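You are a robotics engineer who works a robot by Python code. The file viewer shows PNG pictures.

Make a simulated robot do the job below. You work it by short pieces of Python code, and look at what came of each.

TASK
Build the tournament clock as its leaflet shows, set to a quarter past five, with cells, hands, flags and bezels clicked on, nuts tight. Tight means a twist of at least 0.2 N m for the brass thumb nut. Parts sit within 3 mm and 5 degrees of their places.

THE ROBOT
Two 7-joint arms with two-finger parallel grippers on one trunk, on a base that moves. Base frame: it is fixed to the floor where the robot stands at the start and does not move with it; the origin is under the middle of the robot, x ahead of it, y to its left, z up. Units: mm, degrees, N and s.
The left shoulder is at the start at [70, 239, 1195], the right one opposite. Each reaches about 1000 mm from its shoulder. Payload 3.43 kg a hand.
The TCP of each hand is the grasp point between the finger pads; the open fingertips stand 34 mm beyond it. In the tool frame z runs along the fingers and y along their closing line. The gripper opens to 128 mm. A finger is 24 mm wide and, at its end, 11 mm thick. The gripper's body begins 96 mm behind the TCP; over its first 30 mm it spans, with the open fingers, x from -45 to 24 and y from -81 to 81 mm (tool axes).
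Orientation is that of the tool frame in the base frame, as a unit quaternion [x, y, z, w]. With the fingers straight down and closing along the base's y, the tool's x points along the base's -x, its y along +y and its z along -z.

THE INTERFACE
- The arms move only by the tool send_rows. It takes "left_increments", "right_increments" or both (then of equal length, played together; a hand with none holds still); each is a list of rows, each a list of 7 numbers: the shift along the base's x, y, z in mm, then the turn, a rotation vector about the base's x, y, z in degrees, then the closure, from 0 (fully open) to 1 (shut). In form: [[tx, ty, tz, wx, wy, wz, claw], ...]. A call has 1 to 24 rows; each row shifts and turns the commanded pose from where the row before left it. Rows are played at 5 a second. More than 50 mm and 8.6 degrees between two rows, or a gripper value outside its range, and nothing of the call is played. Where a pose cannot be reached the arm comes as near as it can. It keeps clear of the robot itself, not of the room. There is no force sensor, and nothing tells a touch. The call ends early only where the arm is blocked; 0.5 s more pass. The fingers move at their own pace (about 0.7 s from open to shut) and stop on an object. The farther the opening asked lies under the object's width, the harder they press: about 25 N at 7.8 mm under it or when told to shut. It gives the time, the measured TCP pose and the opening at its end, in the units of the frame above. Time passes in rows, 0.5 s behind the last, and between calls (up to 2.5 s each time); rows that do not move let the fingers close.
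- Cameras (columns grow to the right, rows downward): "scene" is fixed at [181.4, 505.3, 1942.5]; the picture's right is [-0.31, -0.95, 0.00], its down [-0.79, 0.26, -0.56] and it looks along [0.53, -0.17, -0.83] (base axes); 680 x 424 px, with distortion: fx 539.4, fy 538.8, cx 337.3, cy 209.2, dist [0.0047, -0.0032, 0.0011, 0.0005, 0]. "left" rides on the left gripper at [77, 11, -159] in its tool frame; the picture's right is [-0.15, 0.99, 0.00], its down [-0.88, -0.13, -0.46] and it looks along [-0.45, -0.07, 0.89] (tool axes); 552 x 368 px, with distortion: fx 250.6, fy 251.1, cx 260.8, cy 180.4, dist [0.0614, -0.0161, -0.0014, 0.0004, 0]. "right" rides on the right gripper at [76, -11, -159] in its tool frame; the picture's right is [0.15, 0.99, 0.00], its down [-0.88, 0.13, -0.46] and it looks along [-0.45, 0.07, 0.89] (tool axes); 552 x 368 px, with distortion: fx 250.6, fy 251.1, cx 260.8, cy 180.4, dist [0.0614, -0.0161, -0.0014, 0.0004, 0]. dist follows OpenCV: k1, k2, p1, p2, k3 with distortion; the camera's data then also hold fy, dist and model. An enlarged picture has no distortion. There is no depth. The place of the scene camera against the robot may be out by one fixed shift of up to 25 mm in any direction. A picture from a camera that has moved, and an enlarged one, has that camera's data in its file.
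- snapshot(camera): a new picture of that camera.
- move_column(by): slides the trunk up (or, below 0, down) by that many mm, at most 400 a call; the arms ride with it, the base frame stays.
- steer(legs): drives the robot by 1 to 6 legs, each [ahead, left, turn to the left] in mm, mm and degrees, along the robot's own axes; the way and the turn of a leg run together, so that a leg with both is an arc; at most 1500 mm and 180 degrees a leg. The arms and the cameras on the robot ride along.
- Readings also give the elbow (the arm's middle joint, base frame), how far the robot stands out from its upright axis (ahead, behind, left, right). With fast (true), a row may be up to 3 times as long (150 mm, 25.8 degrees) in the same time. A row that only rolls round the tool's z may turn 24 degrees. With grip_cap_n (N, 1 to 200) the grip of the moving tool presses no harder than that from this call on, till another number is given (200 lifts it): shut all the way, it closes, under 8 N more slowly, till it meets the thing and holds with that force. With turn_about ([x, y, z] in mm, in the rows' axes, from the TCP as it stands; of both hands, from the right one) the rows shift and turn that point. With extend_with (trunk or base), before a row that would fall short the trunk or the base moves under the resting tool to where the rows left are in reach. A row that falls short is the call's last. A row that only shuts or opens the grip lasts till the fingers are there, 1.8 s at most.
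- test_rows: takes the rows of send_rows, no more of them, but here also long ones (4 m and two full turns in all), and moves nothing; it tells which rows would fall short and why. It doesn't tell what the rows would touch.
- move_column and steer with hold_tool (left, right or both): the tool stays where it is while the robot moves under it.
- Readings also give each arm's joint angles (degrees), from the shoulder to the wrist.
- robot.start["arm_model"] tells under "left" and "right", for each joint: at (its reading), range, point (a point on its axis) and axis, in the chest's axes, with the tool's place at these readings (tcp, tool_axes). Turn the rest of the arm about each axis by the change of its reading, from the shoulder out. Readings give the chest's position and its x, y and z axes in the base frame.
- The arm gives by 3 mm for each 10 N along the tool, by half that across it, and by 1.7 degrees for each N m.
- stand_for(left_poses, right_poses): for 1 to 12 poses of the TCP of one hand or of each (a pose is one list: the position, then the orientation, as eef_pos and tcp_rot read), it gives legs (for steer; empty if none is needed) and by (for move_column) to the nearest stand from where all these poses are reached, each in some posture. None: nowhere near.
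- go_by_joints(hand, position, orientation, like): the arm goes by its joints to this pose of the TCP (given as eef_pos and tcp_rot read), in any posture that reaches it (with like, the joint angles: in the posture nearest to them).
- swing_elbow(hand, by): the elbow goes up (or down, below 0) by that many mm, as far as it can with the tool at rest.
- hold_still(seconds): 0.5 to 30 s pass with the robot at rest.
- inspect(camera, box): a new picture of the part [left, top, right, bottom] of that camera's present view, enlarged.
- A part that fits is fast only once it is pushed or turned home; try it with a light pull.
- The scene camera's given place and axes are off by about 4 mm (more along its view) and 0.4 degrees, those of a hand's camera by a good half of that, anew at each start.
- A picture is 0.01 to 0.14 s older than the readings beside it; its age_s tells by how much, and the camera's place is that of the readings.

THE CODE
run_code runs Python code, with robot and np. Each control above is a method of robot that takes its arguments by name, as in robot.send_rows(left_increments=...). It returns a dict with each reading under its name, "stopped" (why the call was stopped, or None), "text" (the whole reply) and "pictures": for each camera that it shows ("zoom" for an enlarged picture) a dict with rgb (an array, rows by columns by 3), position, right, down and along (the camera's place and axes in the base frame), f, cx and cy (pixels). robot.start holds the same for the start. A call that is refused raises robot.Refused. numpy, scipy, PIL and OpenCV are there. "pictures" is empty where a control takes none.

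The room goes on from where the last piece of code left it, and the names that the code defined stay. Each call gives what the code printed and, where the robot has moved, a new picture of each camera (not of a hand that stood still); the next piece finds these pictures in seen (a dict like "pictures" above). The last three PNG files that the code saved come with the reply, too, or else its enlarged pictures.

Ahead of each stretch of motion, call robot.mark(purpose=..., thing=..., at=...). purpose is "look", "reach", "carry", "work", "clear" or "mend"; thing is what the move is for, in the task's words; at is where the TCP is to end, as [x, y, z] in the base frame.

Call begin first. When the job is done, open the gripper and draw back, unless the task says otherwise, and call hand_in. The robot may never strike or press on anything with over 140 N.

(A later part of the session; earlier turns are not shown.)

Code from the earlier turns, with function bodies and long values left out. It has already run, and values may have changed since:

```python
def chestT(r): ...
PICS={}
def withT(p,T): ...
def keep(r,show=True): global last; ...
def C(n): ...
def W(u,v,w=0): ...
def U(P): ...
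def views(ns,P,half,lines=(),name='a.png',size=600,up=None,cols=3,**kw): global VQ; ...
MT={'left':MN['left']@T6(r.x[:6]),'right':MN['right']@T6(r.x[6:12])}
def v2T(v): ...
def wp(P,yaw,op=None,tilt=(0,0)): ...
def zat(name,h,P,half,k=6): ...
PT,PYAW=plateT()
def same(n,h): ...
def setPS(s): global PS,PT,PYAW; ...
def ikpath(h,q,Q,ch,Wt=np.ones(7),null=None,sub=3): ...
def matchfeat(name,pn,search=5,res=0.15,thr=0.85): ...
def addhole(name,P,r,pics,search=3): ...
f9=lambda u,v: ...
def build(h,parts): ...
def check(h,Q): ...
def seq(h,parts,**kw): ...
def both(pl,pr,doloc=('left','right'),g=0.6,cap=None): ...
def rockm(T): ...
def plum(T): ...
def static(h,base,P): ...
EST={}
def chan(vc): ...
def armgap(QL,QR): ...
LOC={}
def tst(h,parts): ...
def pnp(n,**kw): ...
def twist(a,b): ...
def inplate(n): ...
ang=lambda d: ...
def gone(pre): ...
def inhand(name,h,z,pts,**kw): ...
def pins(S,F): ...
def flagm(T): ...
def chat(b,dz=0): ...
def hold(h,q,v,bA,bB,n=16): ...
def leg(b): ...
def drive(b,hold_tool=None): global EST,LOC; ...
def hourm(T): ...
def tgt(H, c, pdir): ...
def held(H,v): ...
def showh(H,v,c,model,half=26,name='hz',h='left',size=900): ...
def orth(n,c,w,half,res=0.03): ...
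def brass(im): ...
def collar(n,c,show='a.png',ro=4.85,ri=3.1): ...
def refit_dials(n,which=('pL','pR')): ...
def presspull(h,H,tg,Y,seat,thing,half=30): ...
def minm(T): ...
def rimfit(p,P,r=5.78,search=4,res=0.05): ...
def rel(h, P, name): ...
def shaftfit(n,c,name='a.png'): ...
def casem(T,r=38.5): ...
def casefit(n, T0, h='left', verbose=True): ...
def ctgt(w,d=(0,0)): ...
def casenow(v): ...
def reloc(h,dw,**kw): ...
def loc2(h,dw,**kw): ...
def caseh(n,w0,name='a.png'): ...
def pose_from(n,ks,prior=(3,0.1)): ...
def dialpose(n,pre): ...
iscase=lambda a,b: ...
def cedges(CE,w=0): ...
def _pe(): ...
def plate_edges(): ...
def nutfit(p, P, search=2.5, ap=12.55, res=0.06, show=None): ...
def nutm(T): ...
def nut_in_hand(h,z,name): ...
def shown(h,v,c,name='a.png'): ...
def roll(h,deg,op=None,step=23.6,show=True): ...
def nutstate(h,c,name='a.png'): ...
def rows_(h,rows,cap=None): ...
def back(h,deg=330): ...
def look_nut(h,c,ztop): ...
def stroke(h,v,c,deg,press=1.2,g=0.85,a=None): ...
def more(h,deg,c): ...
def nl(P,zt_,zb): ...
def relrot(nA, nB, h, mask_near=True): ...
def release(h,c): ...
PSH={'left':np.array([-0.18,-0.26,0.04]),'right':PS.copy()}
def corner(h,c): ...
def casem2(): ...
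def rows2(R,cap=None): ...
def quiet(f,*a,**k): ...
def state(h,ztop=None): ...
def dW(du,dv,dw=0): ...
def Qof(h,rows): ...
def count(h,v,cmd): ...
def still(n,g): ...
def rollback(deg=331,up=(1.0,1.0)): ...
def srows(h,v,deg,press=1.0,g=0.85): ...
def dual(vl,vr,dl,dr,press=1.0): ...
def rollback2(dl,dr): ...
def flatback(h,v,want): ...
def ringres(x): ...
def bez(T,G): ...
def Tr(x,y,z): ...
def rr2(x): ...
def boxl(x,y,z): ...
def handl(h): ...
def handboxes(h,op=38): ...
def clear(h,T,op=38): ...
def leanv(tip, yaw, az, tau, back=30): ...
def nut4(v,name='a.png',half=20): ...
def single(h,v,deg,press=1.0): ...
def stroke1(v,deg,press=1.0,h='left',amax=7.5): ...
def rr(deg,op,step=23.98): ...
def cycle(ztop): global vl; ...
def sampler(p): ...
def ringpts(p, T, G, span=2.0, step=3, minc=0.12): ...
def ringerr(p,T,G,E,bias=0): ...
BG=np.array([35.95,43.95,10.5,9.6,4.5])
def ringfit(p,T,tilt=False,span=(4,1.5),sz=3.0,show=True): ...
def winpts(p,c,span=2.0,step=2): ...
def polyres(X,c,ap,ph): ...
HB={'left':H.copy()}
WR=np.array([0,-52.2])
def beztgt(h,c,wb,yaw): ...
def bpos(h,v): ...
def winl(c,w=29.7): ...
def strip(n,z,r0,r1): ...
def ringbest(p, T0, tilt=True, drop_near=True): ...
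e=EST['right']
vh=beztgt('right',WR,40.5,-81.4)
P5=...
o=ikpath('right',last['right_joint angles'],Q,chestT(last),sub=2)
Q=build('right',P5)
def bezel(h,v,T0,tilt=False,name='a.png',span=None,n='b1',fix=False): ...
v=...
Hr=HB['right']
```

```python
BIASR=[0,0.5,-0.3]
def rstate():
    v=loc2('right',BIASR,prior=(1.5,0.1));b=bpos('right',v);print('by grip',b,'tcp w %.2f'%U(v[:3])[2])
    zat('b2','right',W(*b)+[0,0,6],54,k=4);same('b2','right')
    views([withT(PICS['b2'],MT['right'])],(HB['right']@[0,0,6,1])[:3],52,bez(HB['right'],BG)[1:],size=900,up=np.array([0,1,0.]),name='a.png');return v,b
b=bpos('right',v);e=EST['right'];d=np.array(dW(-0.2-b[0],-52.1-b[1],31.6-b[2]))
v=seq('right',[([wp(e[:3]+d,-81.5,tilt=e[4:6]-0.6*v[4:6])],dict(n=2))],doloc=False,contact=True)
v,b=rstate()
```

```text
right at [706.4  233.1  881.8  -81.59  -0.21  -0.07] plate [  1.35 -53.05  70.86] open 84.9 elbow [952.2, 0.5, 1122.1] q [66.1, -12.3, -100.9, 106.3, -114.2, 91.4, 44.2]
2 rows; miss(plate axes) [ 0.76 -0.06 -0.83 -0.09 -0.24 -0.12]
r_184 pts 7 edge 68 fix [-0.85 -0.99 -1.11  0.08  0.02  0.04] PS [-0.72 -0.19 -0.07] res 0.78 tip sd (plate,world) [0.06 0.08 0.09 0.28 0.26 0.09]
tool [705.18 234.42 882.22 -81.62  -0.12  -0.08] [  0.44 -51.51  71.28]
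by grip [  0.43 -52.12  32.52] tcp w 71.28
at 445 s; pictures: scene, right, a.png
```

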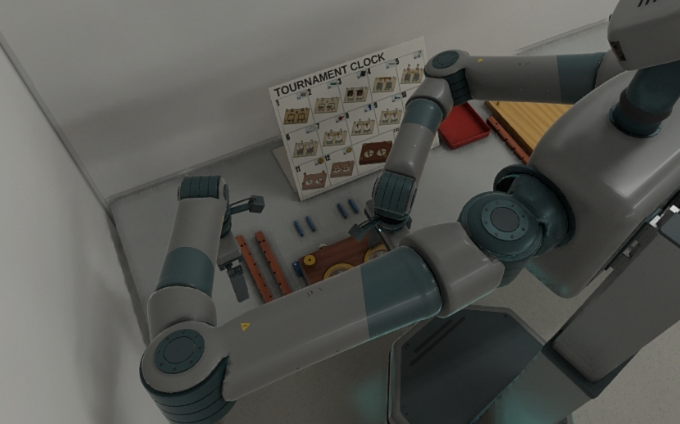

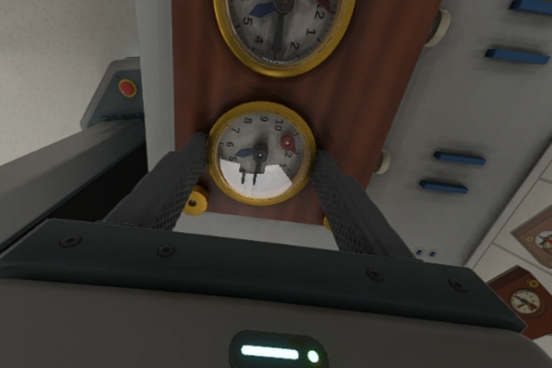

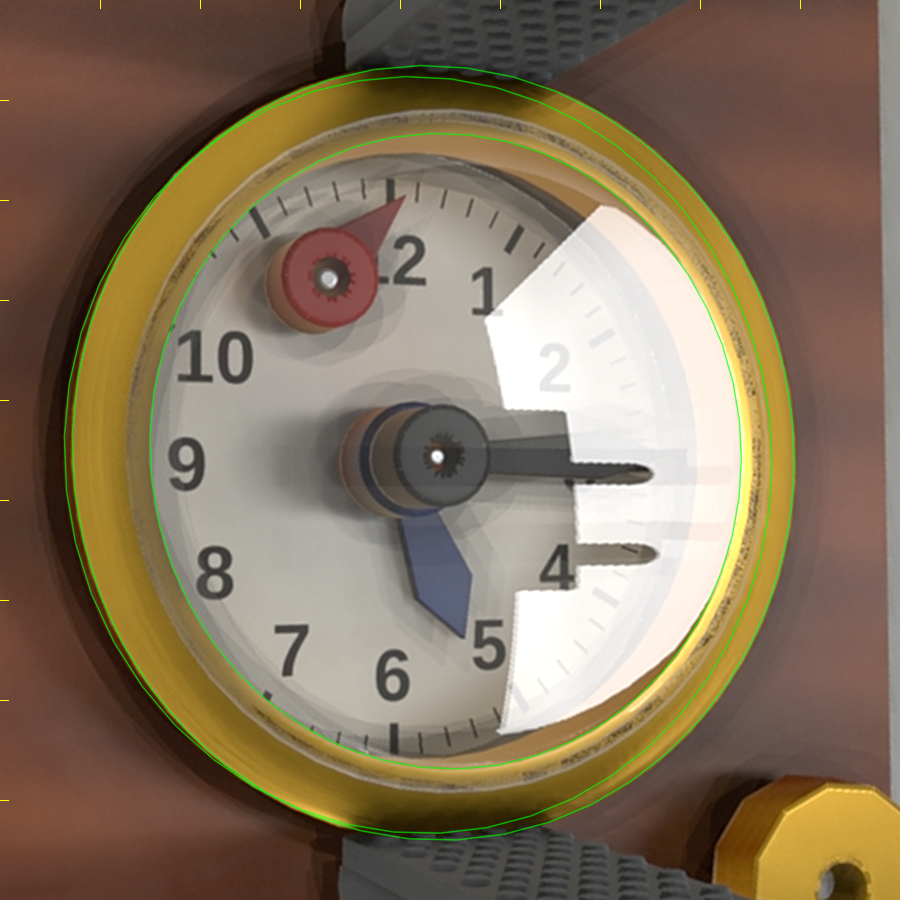

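```python
e=EST['right'];d=np.array(dW(-0.45,0,0))
v=seq('right',[([wp(e[:3]+d+[0,0,-1.5],-81.5,tilt=e[4:6])],dict(n=1)),([wp(e[:3]+d+[0,0,-4.8],-81.5,tilt=e[4:6])],dict(n=2))],doloc=False,contact=True)
v,b=rstate()
```

```text
right at [705.2  233.37 877.43 -81.53  -0.09  -0.04] plate [  0.3  -52.55  66.49] open 84.9 elbow [949.0, -0.3, 1121.3] q [65.8, -12.2, -101.3, 106.1, -114.6, 91.1, 44.0]
3 rows; miss(plate axes) [ 0.06  0.39 -0.4  -0.03 -0.11 -0.09]
r_185 pts 10 edge 67 fix [-0.34 -0.15 -0.85  0.01  0.09  0.11] PS [-0.82 -0.18 -0.01] res 0.79 tip sd (plate,world) [0.05 0.06 0.1  0.29 0.26 0.1 ]
tool [705.   233.88 878.1  -81.58  -0.04  -0.17] [  0.23 -52.02  67.16]
by grip [  0.29 -52.58  28.4 ] tcp w 67.16
at 446 s; pictures: scene, right, a.png
```

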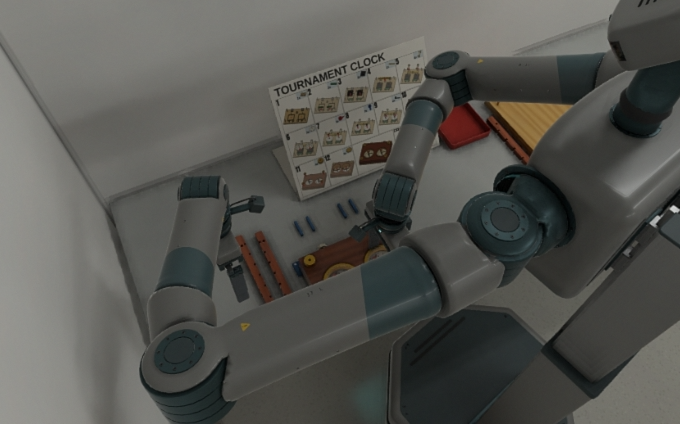

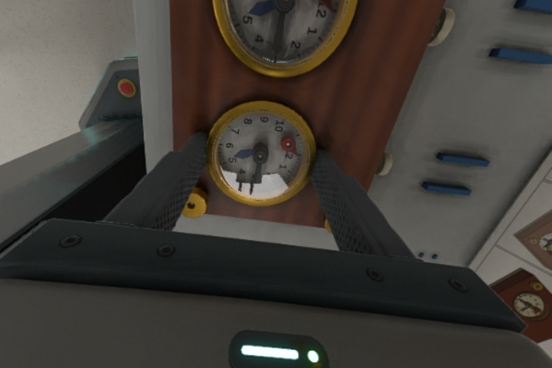

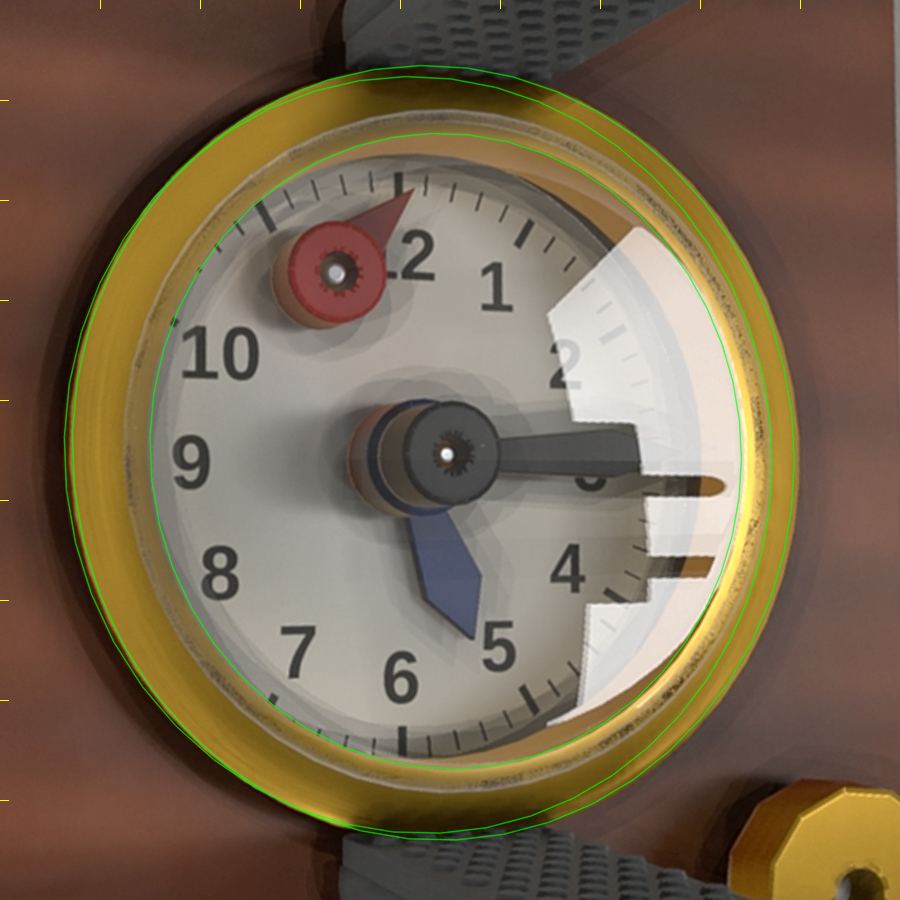

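```python
e=EST['right'];d=np.array(dW(-0.35,0.7,0))
v=seq('right',[([wp(e[:3]+d,-81.5,tilt=e[4:6])],dict(n=1)),([wp(e[:3]+d+[0,0,-1.3],-81.5,tilt=e[4:6])],dict(n=2))],doloc=False,contact=True)
v,b=rstate()
```

```text
right at [705.92 234.15 877.2  -81.54  -0.13  -0.09] plate [  1.18 -51.89  66.26] open 85.1 elbow [949.9, 0.3, 1120.2] q [65.7, -12.2, -101.5, 105.9, -114.7, 90.9, 43.9]
3 rows; miss(plate axes) [ 1.24  0.36  0.67 -0.04 -0.16 -0.14]
r_186 pts 8 edge 67 fix [-0.96 -0.5   0.75  0.05  0.04  0.07] PS [-0.94 -0.2  -0.03] res 0.80 tip sd (plate,world) [0.06 0.06 0.09 0.29 0.26 0.09]
tool [705.03 234.15 876.24 -81.58  -0.06  -0.13] [  0.44 -51.74  65.3 ]
by grip [  0.47 -52.31  26.53] tcp w 65.30
at 447 s; pictures: scene, a.png
```

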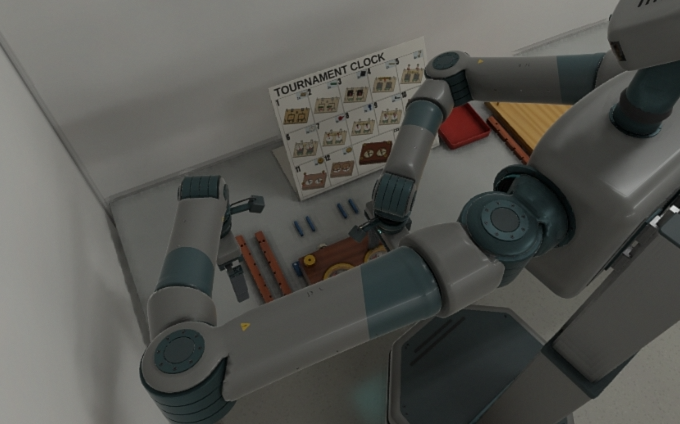

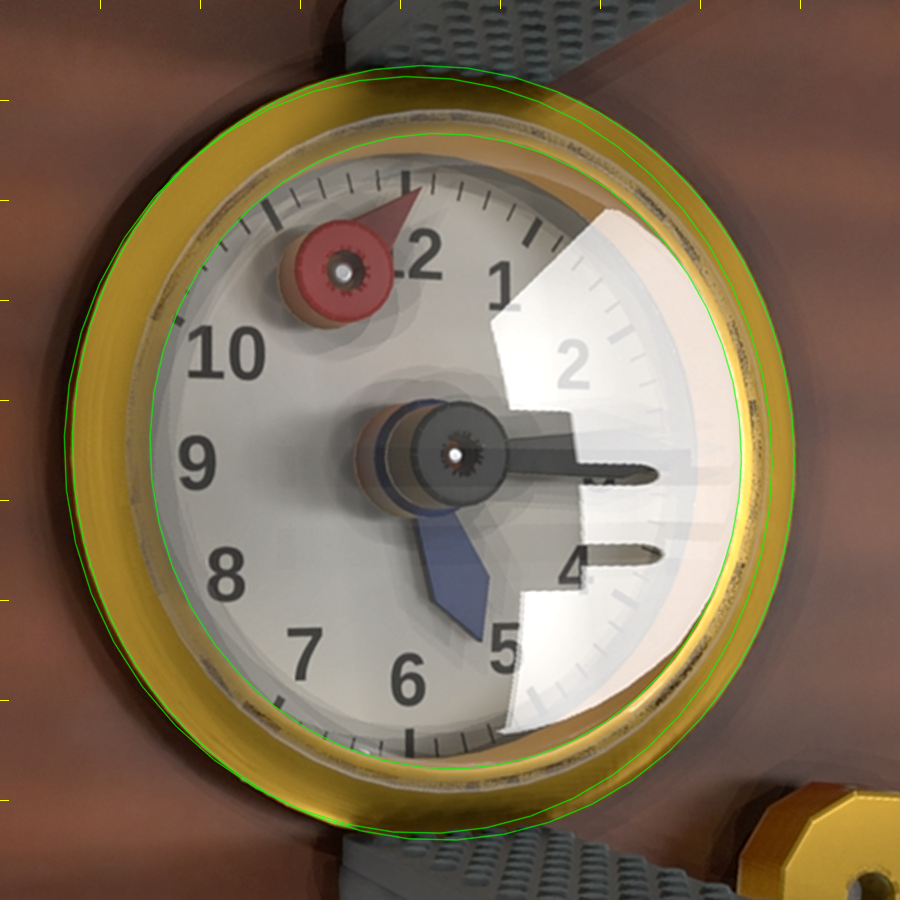

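```python
e=EST['right'];d=np.array(dW(-0.4,0.1,0));wfree=U(v[:3])[2]
robot.mark(purpose='work',thing='bezel',at=[float(x) for x in beztgt('right',WR,25.6,-81.4)[:3]])
v=seq('right',[([wp(e[:3]+d+[0,0,-7.2],-81.5,tilt=e[4:6])],dict(n=4))],doloc=False,contact=True)
v,b=rstate();over=U(v[:3])[2]-(wfree-7.2);print('overtravel',over);PICS['b2press']=PICS['b2'];nP=LOC['right'][0]
```

```text
right at [705.   233.32 875.07 -81.53  -0.11  -0.08] plate [  0.29 -52.55  64.13] open 85.0 elbow [952.9, -1.9, 1121.0] q [65.6, -12.3, -101.6, 105.7, -114.8, 90.8, 43.8]
4 rows; miss(plate axes) [ 0.61 -0.43  5.73 -0.03 -0.13 -0.13]
r_187 pts 9 edge 64 fix [-0.83 -0.77 -0.61  0.01  0.08  0.07] PS [-1.04 -0.23 -0.04] res 0.78 tip sd (plate,world) [0.05 0.06 0.09 0.28 0.26 0.09]
tool [704.17 234.11 875.25 -81.55  -0.06  -0.18] [ -0.3  -51.62  64.3 ]
by grip [ -0.24 -52.21  25.54] tcp w 64.30
overtravel 6.207606498179601
at 448 s; pictures: scene, a.png
```

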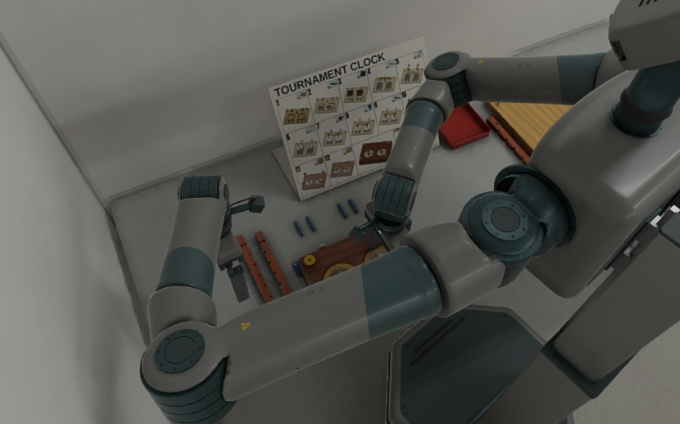

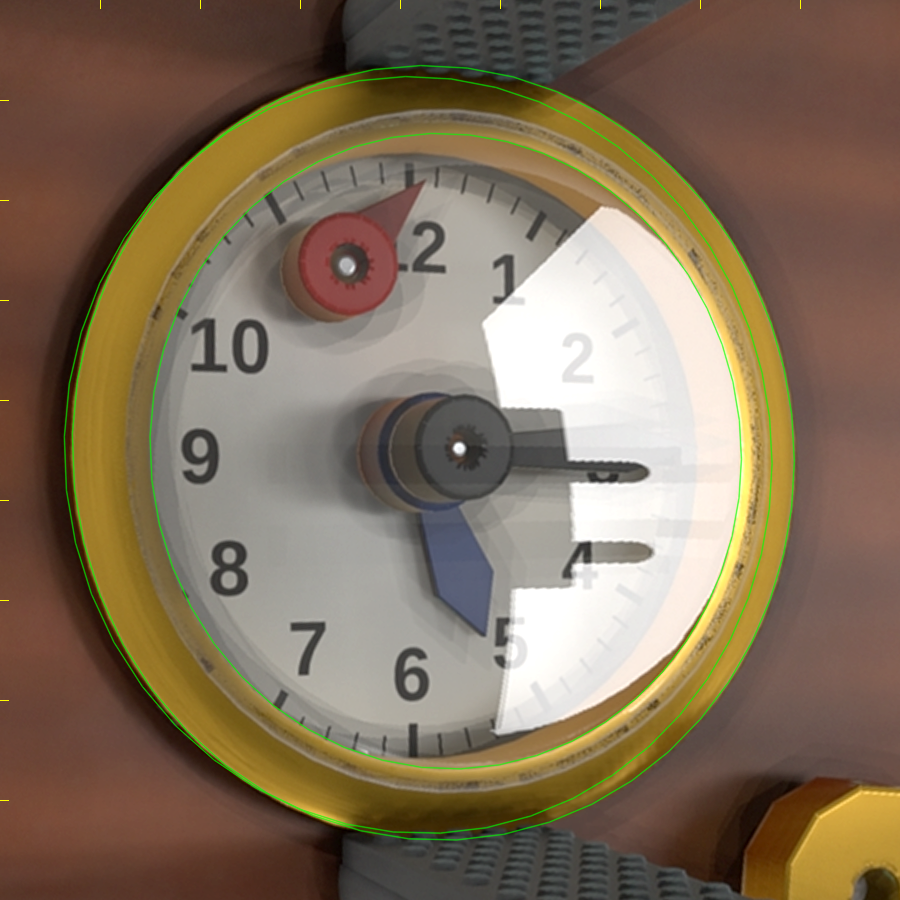

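```python
e=EST['right'];wA=U(v[:3])[2];bA=b.copy()
v=seq('right',[([wp(e[:3]+[0,0,over+1.9],-81.5,tilt=e[4:6])],dict(n=3))],doloc=False,contact=True)
v,b=rstate();print('rose',U(v[:3])[2]-wA,b-bA)
```

```text
right at [705.19 233.89 876.38 -81.62   0.01  -0.23] plate [  0.68 -51.99  65.44] open 85.0 elbow [950.3, 1.9, 1121.2] q [65.7, -12.4, -101.5, 106.1, -114.8, 91.1, 44.3]
3 rows; miss(plate axes) [ 0.89  0.11 -1.06 -0.12 -0.02 -0.27]
r_188 pts 8 edge 64 fix [-1.73 -0.3  -0.52 -0.04  0.06  0.02] PS [-1.06 -0.23 -0.06] res 0.76 tip sd (plate,world) [0.06 0.06 0.09 0.27 0.25 0.09]
tool [703.59 233.82 876.75 -81.61  -0.02  -0.3 ] [ -0.89 -51.83  65.81]
by grip [ -0.75 -52.39  27.05] tcp w 65.81
rose 1.5069010455898706 [-0.51 -0.18  1.51]
at 449 s; pictures: scene, a.png
```

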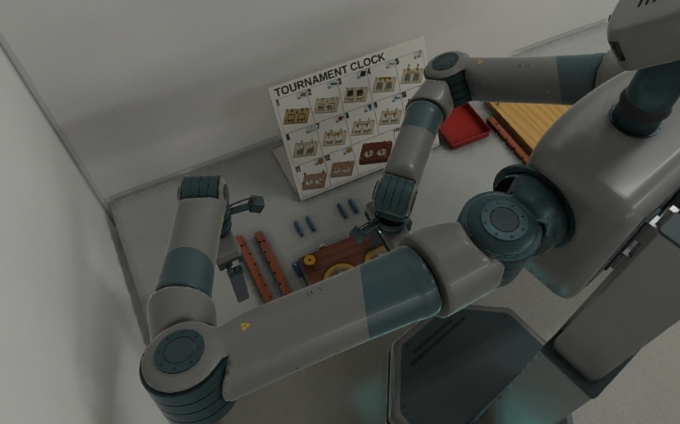

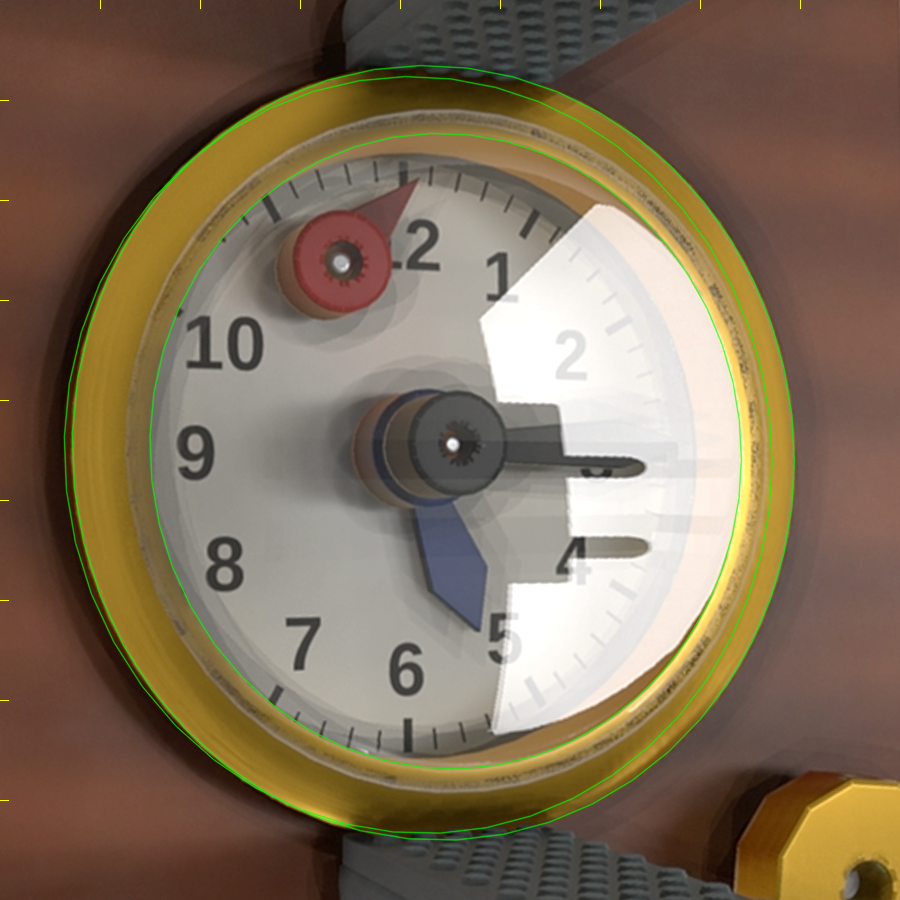

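```python
e=EST['right'];d=np.array(dW(0.4,0.3,0))
robot.mark(purpose='mend',thing='bezel',at=[float(x) for x in e[:3]+[0,0,-2]])
v=seq('right',[([wp(e[:3]+d+[0,0,5.0],-81.5,tilt=e[4:6])],dict(n=2)),([wp(e[:3]+d+[0,0,-2.2],-81.5,tilt=e[4:6])],dict(n=3))],doloc=False,contact=True)
v,b=rstate()
```

```text
right at [704.16 233.8  876.13 -81.55  -0.15  -0.11] plate [ -0.33 -51.93  65.19] open 84.9 elbow [950.9, 0.1, 1117.7] q [65.7, -12.5, -101.5, 105.7, -114.7, 91.0, 44.0]
5 rows; miss(plate axes) [-0.55 -0.13  0.89 -0.05 -0.17 -0.16]
r_189 pts 9 edge 66 fix [-0.46 -0.95 -0.29 -0.01  0.11  0.09] PS [-1.11 -0.27 -0.03] res 0.79 tip sd (plate,world) [0.05 0.06 0.09 0.27 0.26 0.09]
tool [703.78 234.69 875.97 -81.58  -0.11  -0.25] [ -0.54 -50.96  65.03]
by grip [ -0.44 -51.58  26.27] tcp w 65.03
at 450 s; pictures: scene, a.png
```

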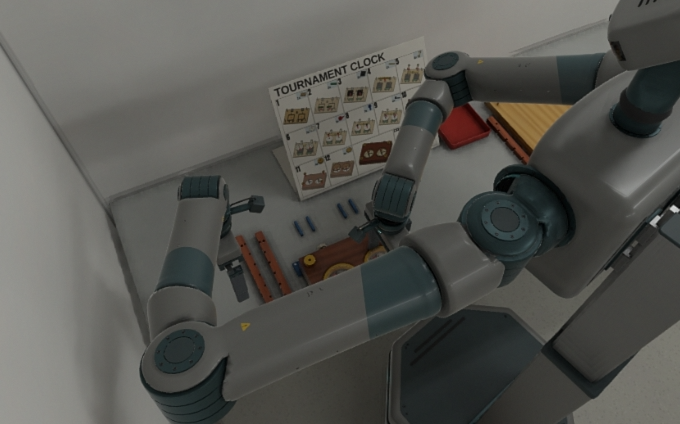

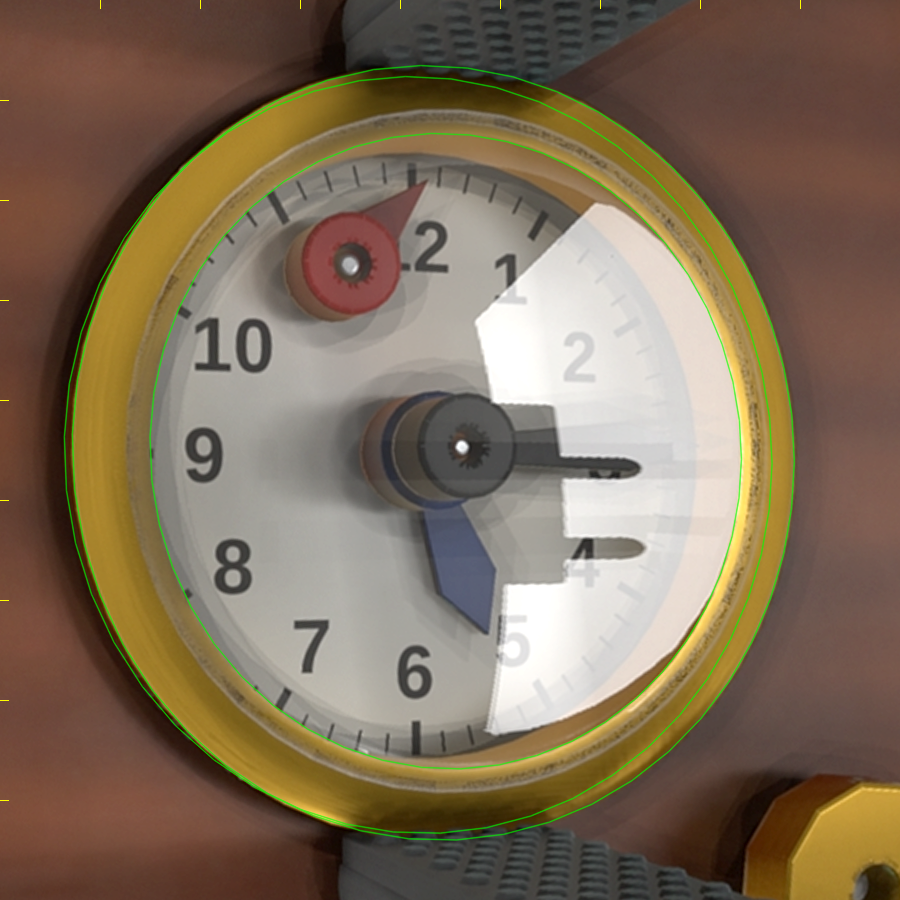

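```python
e=EST['right'];d=np.array(dW(0.2,-0.8,0))
robot.mark(purpose='work',thing='bezel',at=[float(x) for x in W(*WR,70)])
v=seq('right',[('grip',94),([wp(e[:3]+d+[0,0,10.0],-81.5,94,tilt=e[4:6])],dict(n=2)),('grip',78)],doloc=False,contact=True)
TR=PT@Tr(-0.24,-52.21,25.54)
def rview(name='a.png'):
    v=loc2('right',BIASR,prior=(1.5,0.1));TR=PT@Tr(-0.24,-52.21,25.54);zat('b2','right',TR[:3,3]+[0,0,6],54,k=4);same('b2','right')
    views(['b2'],TR[:3,3]+[0,0,6],52,bez(TR,BG)[1:],size=900,name=name);return v
v=rview()
```

```text
right at [705.48 233.2  884.4  -81.59  -0.32   0.04] plate [  0.91 -52.68  73.46] open 78.1 elbow [953.0, 1.4, 1126.0] q [66.3, -12.5, -100.7, 106.3, -113.8, 91.6, 44.3]
4 rows; miss(plate axes) [ 0.47 -0.12 -0.84 -0.09 -0.35 -0.01]
r_190 pts 10 edge 68 fix [-1.71 -0.93 -0.93  0.06  0.22  0.08] PS [-1.1  -0.33 -0.04] res 0.86 tip sd (plate,world) [0.06 0.06 0.09 0.29 0.27 0.09]
tool [704.08 234.26 884.72 -81.57  -0.2   -0.16] [ -0.32 -51.36  73.78]
at 452 s; pictures: scene, right, a.png
```

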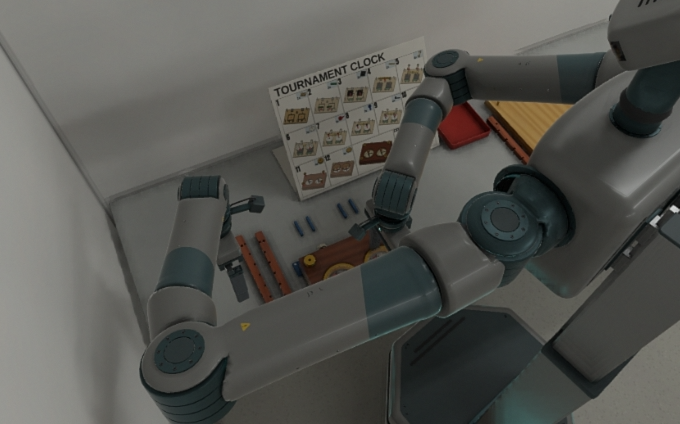

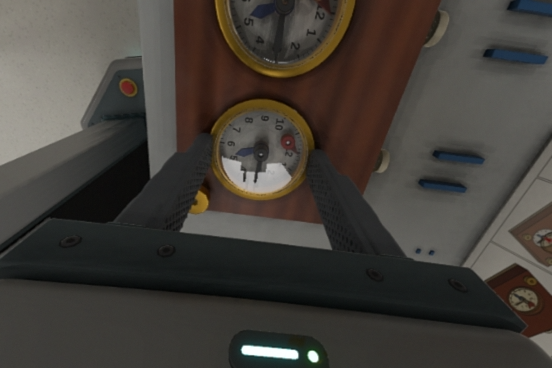

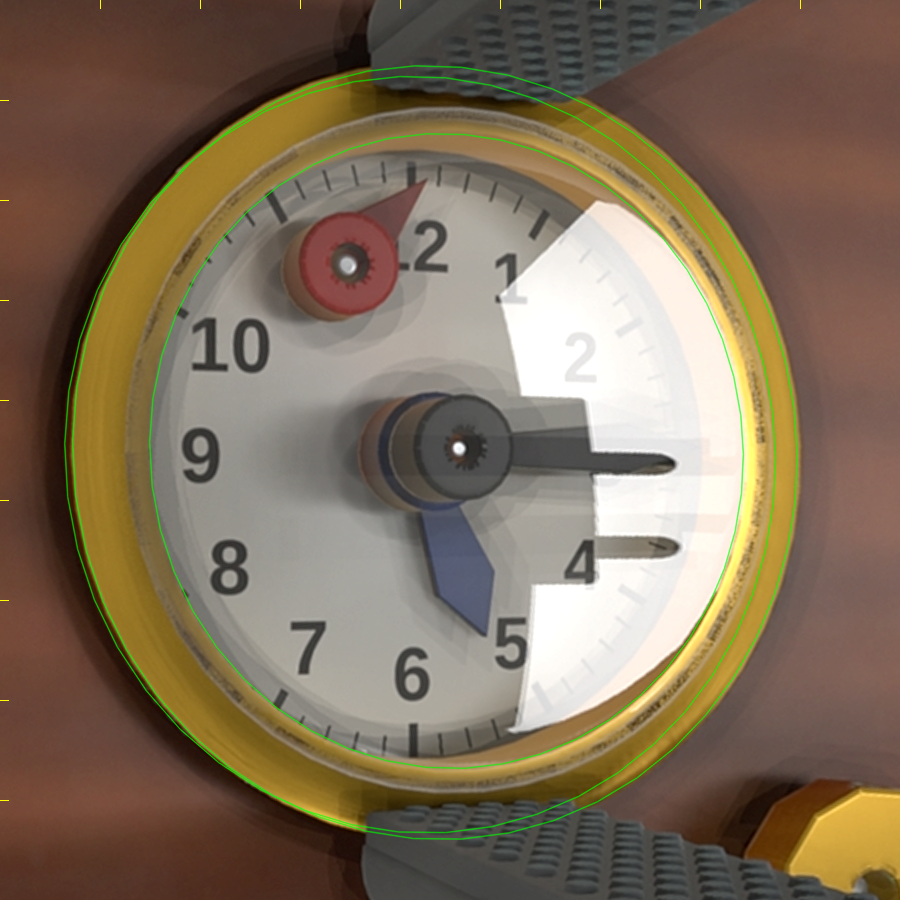

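```python
e=EST['right'];d=np.array(dW(0,-0.6,0));wfree=U(v[:3])[2]
v=seq('right',[([wp(e[:3]+d+[0,0,-3.4],-81.5,tilt=e[4:6])],dict(n=1)),([wp(e[:3]+d+[0,0,-14.4],-81.5,tilt=e[4:6])],dict(n=4))],doloc=False,contact=True)
v=rview();print('overtravel',U(v[:3])[2]-(wfree-14.4),last['right_gripper_width'])
```

```text
right at [705.52 233.61 881.15 -81.52  -0.15  -0.15] plate [  1.01 -52.21  70.21] open 78.1 elbow [950.0, -1.0, 1122.8] q [66.0, -12.4, -101.1, 105.9, -114.2, 91.3, 44.0]
5 rows; miss(plate axes) [ 0.57  0.88 10.31 -0.02 -0.17 -0.2 ]
r_191 pts 8 edge 66 fix [-1.62 -0.03 -0.17 -0.01  0.05  0.04] PS [-1.12 -0.34 -0.04] res 0.81 tip sd (plate,world) [0.06 0.07 0.09 0.27 0.25 0.09]
tool [704.1  233.26 881.3  -81.53  -0.14  -0.22] [ -0.42 -52.35  70.36]
overtravel 10.978663201240487 78.1
at 453 s; pictures: scene, right, a.png
```

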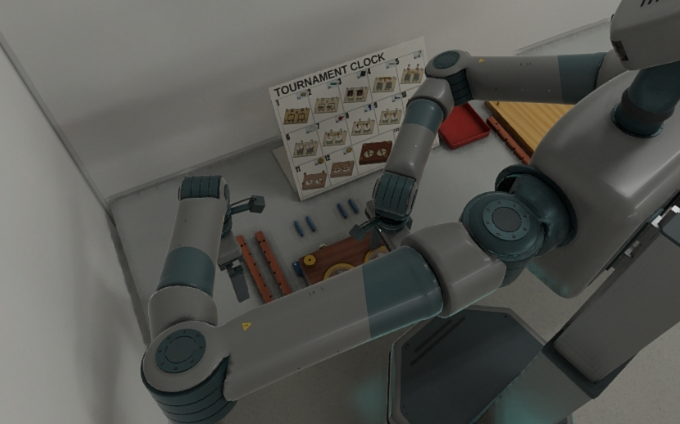

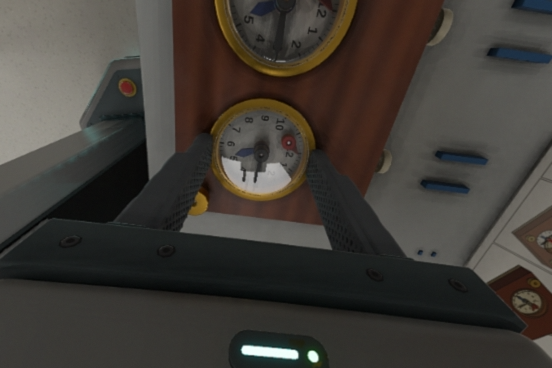

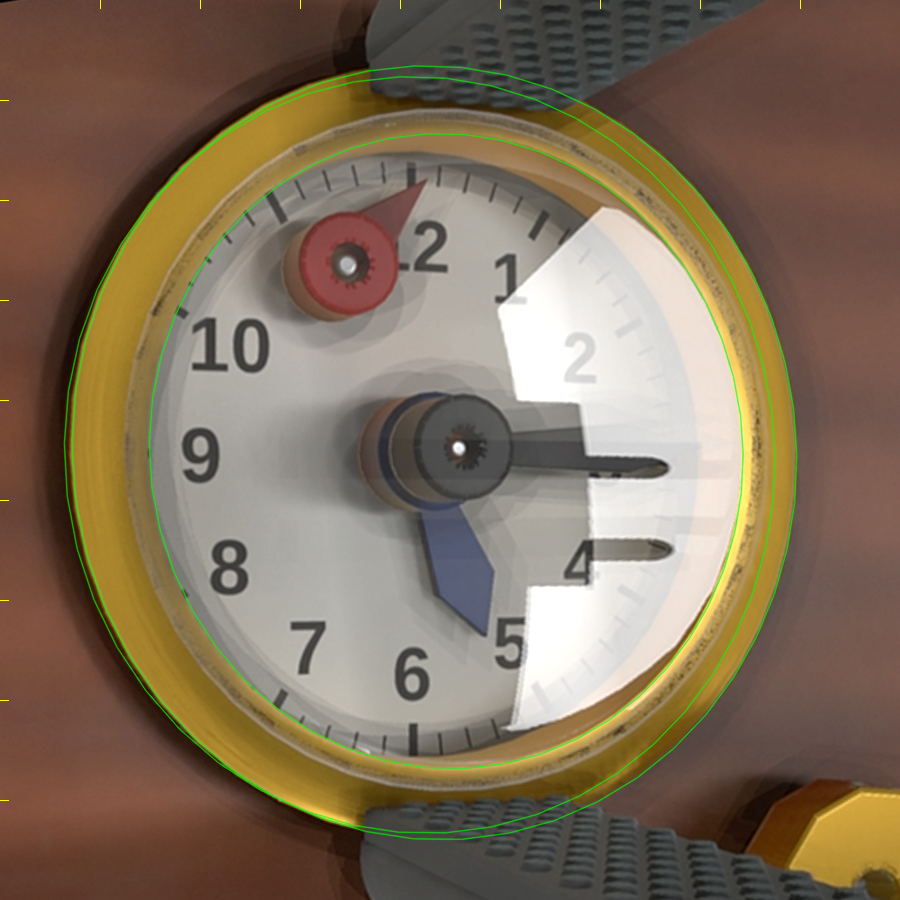

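```python
e=EST['right'];d=np.array(dW(0.1,0.1,0))
v=seq('right',[([wp(e[:3]+d+[0,0,12.8],-81.5,78,tilt=e[4:6])],dict(n=2)),('grip',95),([wp(e[:3]+d+[0,0,5.2],-81.5,95,tilt=e[4:6])],dict(n=2))],doloc=False,contact=True)
v=rview()
```

```text
right at [706.21 234.79 875.28 -81.48   0.09  -0.24] plate [  1.9  -51.14  64.34] open 95.0 elbow [951.5, 0.5, 1121.9] q [65.8, -12.2, -101.6, 106.1, -115.0, 90.9, 44.1]
5 rows; miss(plate axes) [ 1.33  1.84 -0.76  0.02  0.07 -0.29]
r_192 pts 9 edge 66 fix [-1.73  1.12 -0.18  0.02  0.11  0.1 ] PS [-1.18 -0.33 -0.05] res 0.88 tip sd (plate,world) [0.06 0.06 0.09 0.29 0.26 0.09]
tool [705.12 233.55 875.91 -81.52   0.15  -0.37] [  0.69 -52.22  64.97]
at 455 s; pictures: scene, right, a.png
```

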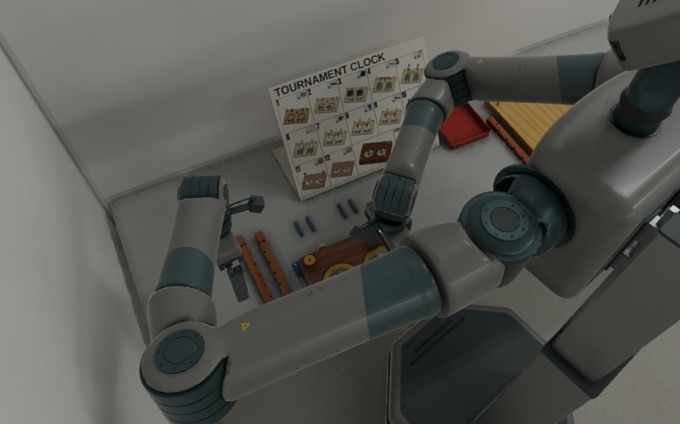

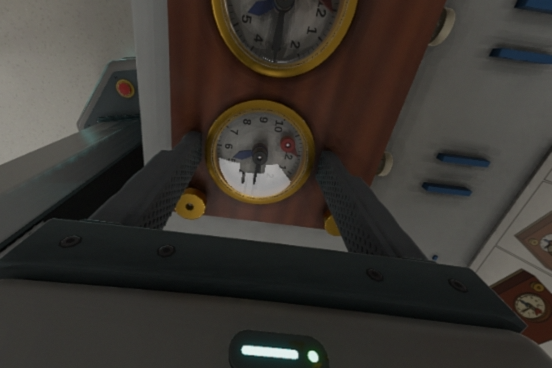

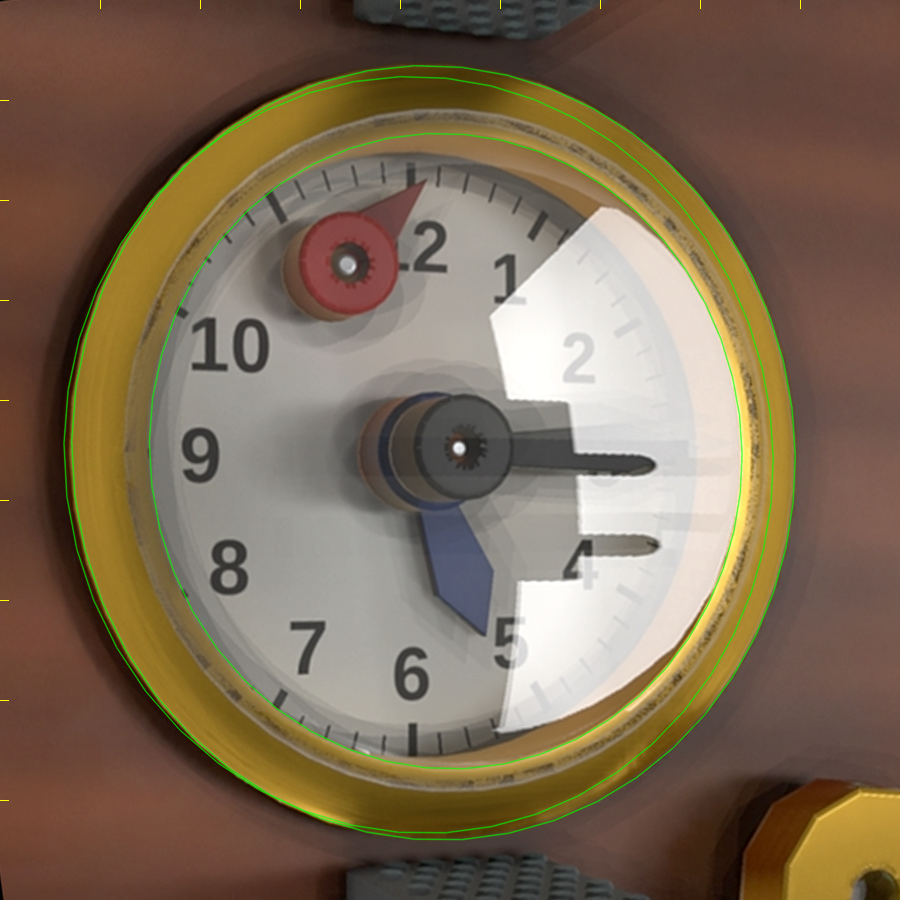

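```python
wA=U(v[:3])[2];d=dW(-0.7,0,0)
rows_('right',[[float(d[0]),float(d[1]),0,0,0,0,1-91.5/128],[0,0,0,0,0,0,1],[0,0,0.6,0,0,0,1],[0,0,0.6,0,0,0,1],[0,0,0.6,0,0,0,1]],cap=25)
v=rview();print('hand rose',U(v[:3])[2]-wA)
```

```text
right at [705.32 233.1  877.61 -81.52  -0.15  -0.05] plate [  0.81 -52.7   66.67] open 84.5 elbow [951.7, -2.7, 1121.2] q [65.8, -12.2, -101.5, 106.2, -114.7, 91.0, 44.1]
r_193 pts 8 edge 66 fix [-1.32 -0.32  0.5   0.02  0.19  0.05] PS [-0.93 -0.45 -0.11] res 0.60 tip sd (plate,world) [0.04 0.07 0.09 0.35 0.28 0.09]
tool [704.59 233.   876.99 -81.48  -0.07  -0.23] [ -0.11 -52.57  66.05]
hand rose 1.0772452157996213
at 456 s; pictures: scene, right, a.png
```

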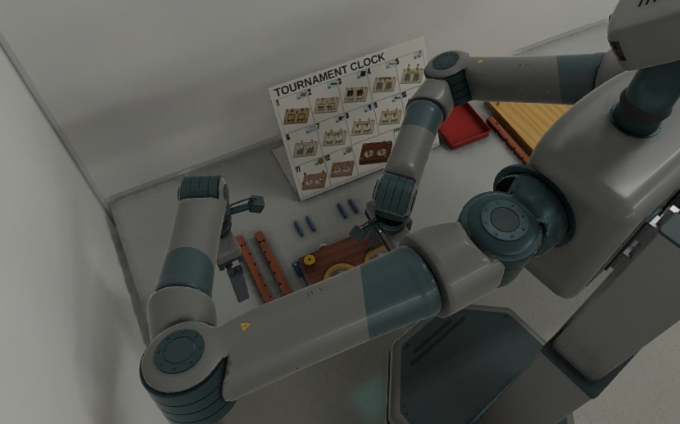

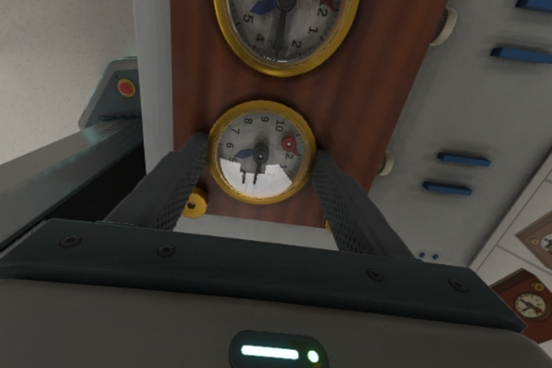

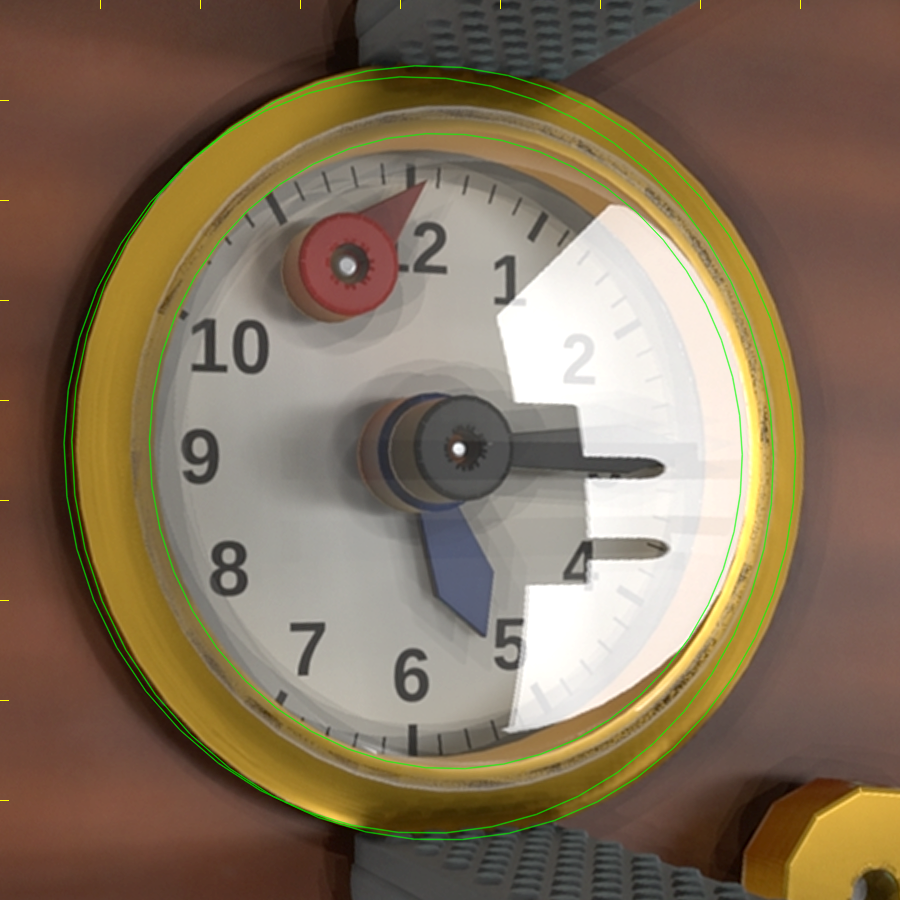

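```python
HB['right']=HB['right'].copy();HB['right'][:3,3]=[0.1,-0.05,39.45]
e=EST['right']
robot.mark(purpose='mend',thing='bezel',at=[float(x) for x in e[:3]+[0,0,-2]])
v=seq('right',[([wp(e[:3]+np.array(dW(0,0.3,12.5)),-81.5,tilt=e[4:6]-0.5*v[4:6])],dict(n=3))],doloc=False,contact=True)
v,b=rstate()
```

```text
right at [705.54 233.72 889.44 -81.55  -0.14  -0.14] plate [  0.95 -52.    78.49] open 84.5 elbow [956.7, 4.4, 1131.4] q [66.7, -12.5, -100.4, 106.8, -113.6, 91.9, 44.6]
3 rows; miss(plate axes) [ 1.21  0.58 -0.91 -0.05 -0.2  -0.3 ]
r_194 pts 10 edge 66 fix [-1.03 -0.47 -0.2   0.02  0.12  0.  ] PS [-0.72 -0.49 -0.13] res 0.56 tip sd (plate,world) [0.05 0.08 0.1  0.34 0.26 0.1 ]
tool [704.73 234.07 889.37 -81.5   -0.09  -0.24] [  0.   -51.49  78.43]
by grip [  0.1  -51.47  38.98] tcp w 78.43
at 457 s; pictures: scene, right, a.png
```

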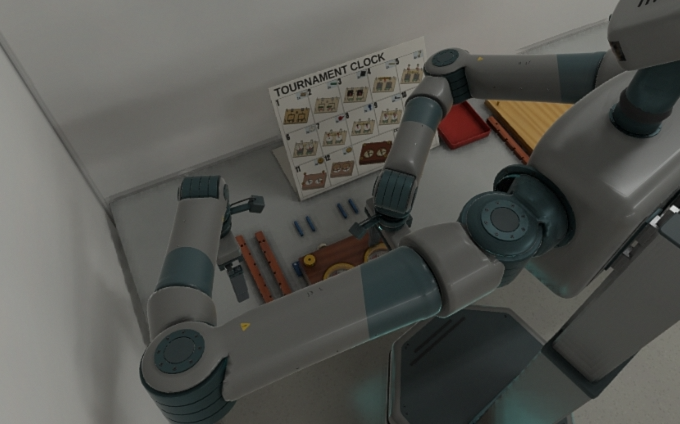

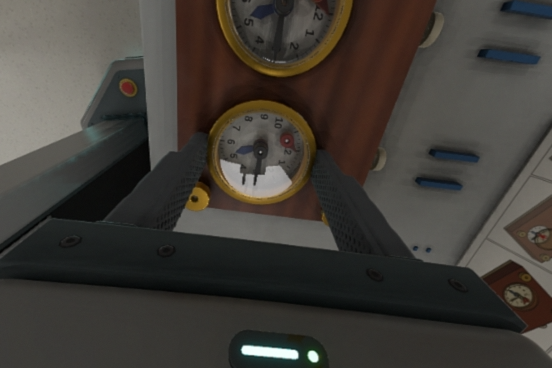

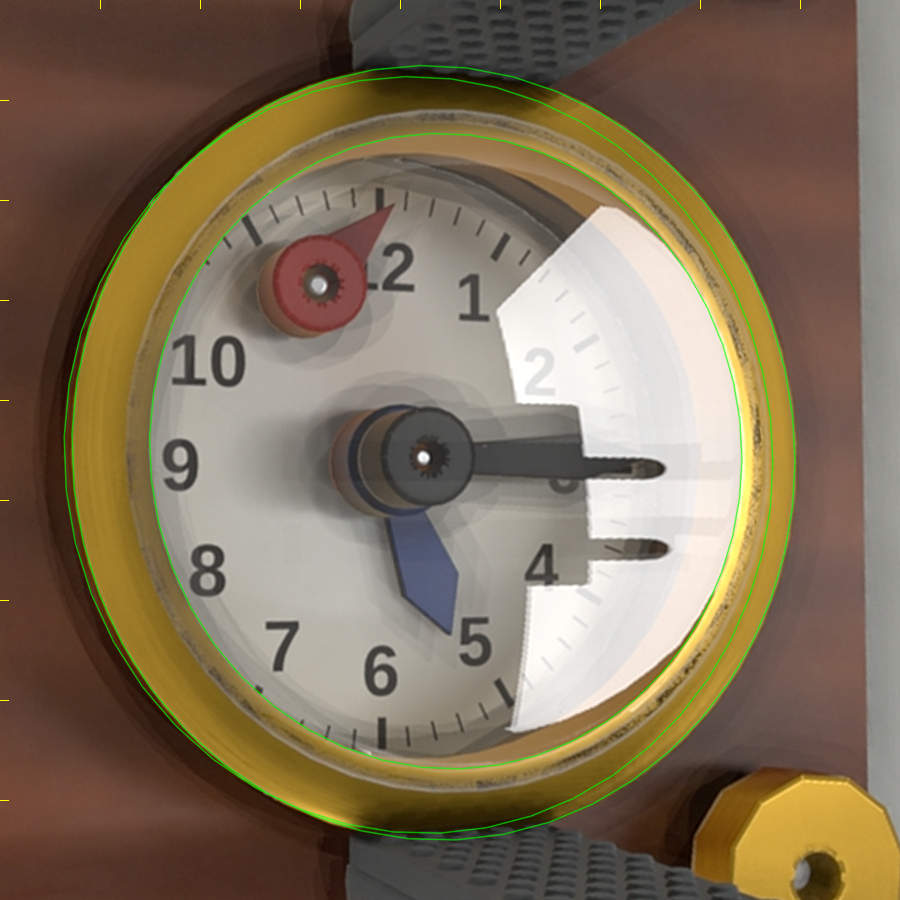

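```python
e=EST['right'];d=np.array(dW(-0.45,-0.5,0))
v=seq('right',[([wp(e[:3]+d+[0,0,-7],-81.5,tilt=e[4:6]),wp(e[:3]+d+[0,0,-12.0],-81.5,tilt=e[4:6])],dict(n=4,rad=2))],doloc=False,contact=True)
v,b=rstate()
```

```text
right at [704.95 234.4  878.68 -81.49  -0.05  -0.04] plate [  0.27 -51.19  67.74] open 84.5 elbow [949.7, 1.2, 1123.1] q [65.9, -12.3, -101.4, 106.1, -114.6, 91.0, 44.2]
4 rows; miss(plate axes) [ 1.17  1.85  0.34  0.01 -0.11 -0.21]
r_195 pts 10 edge 66 fix [-1.1   0.37  1.2  -0.08  0.11  0.07] PS [-0.59 -0.51 -0.11] res 0.59 tip sd (plate,world) [0.03 0.06 0.09 0.29 0.26 0.09]
tool [704.55 233.15 877.88 -81.5   -0.08  -0.19] [ -0.47 -52.35  66.94]
by grip [ -0.4  -52.32  27.49] tcp w 66.94
at 459 s; pictures: scene, right, a.png
```

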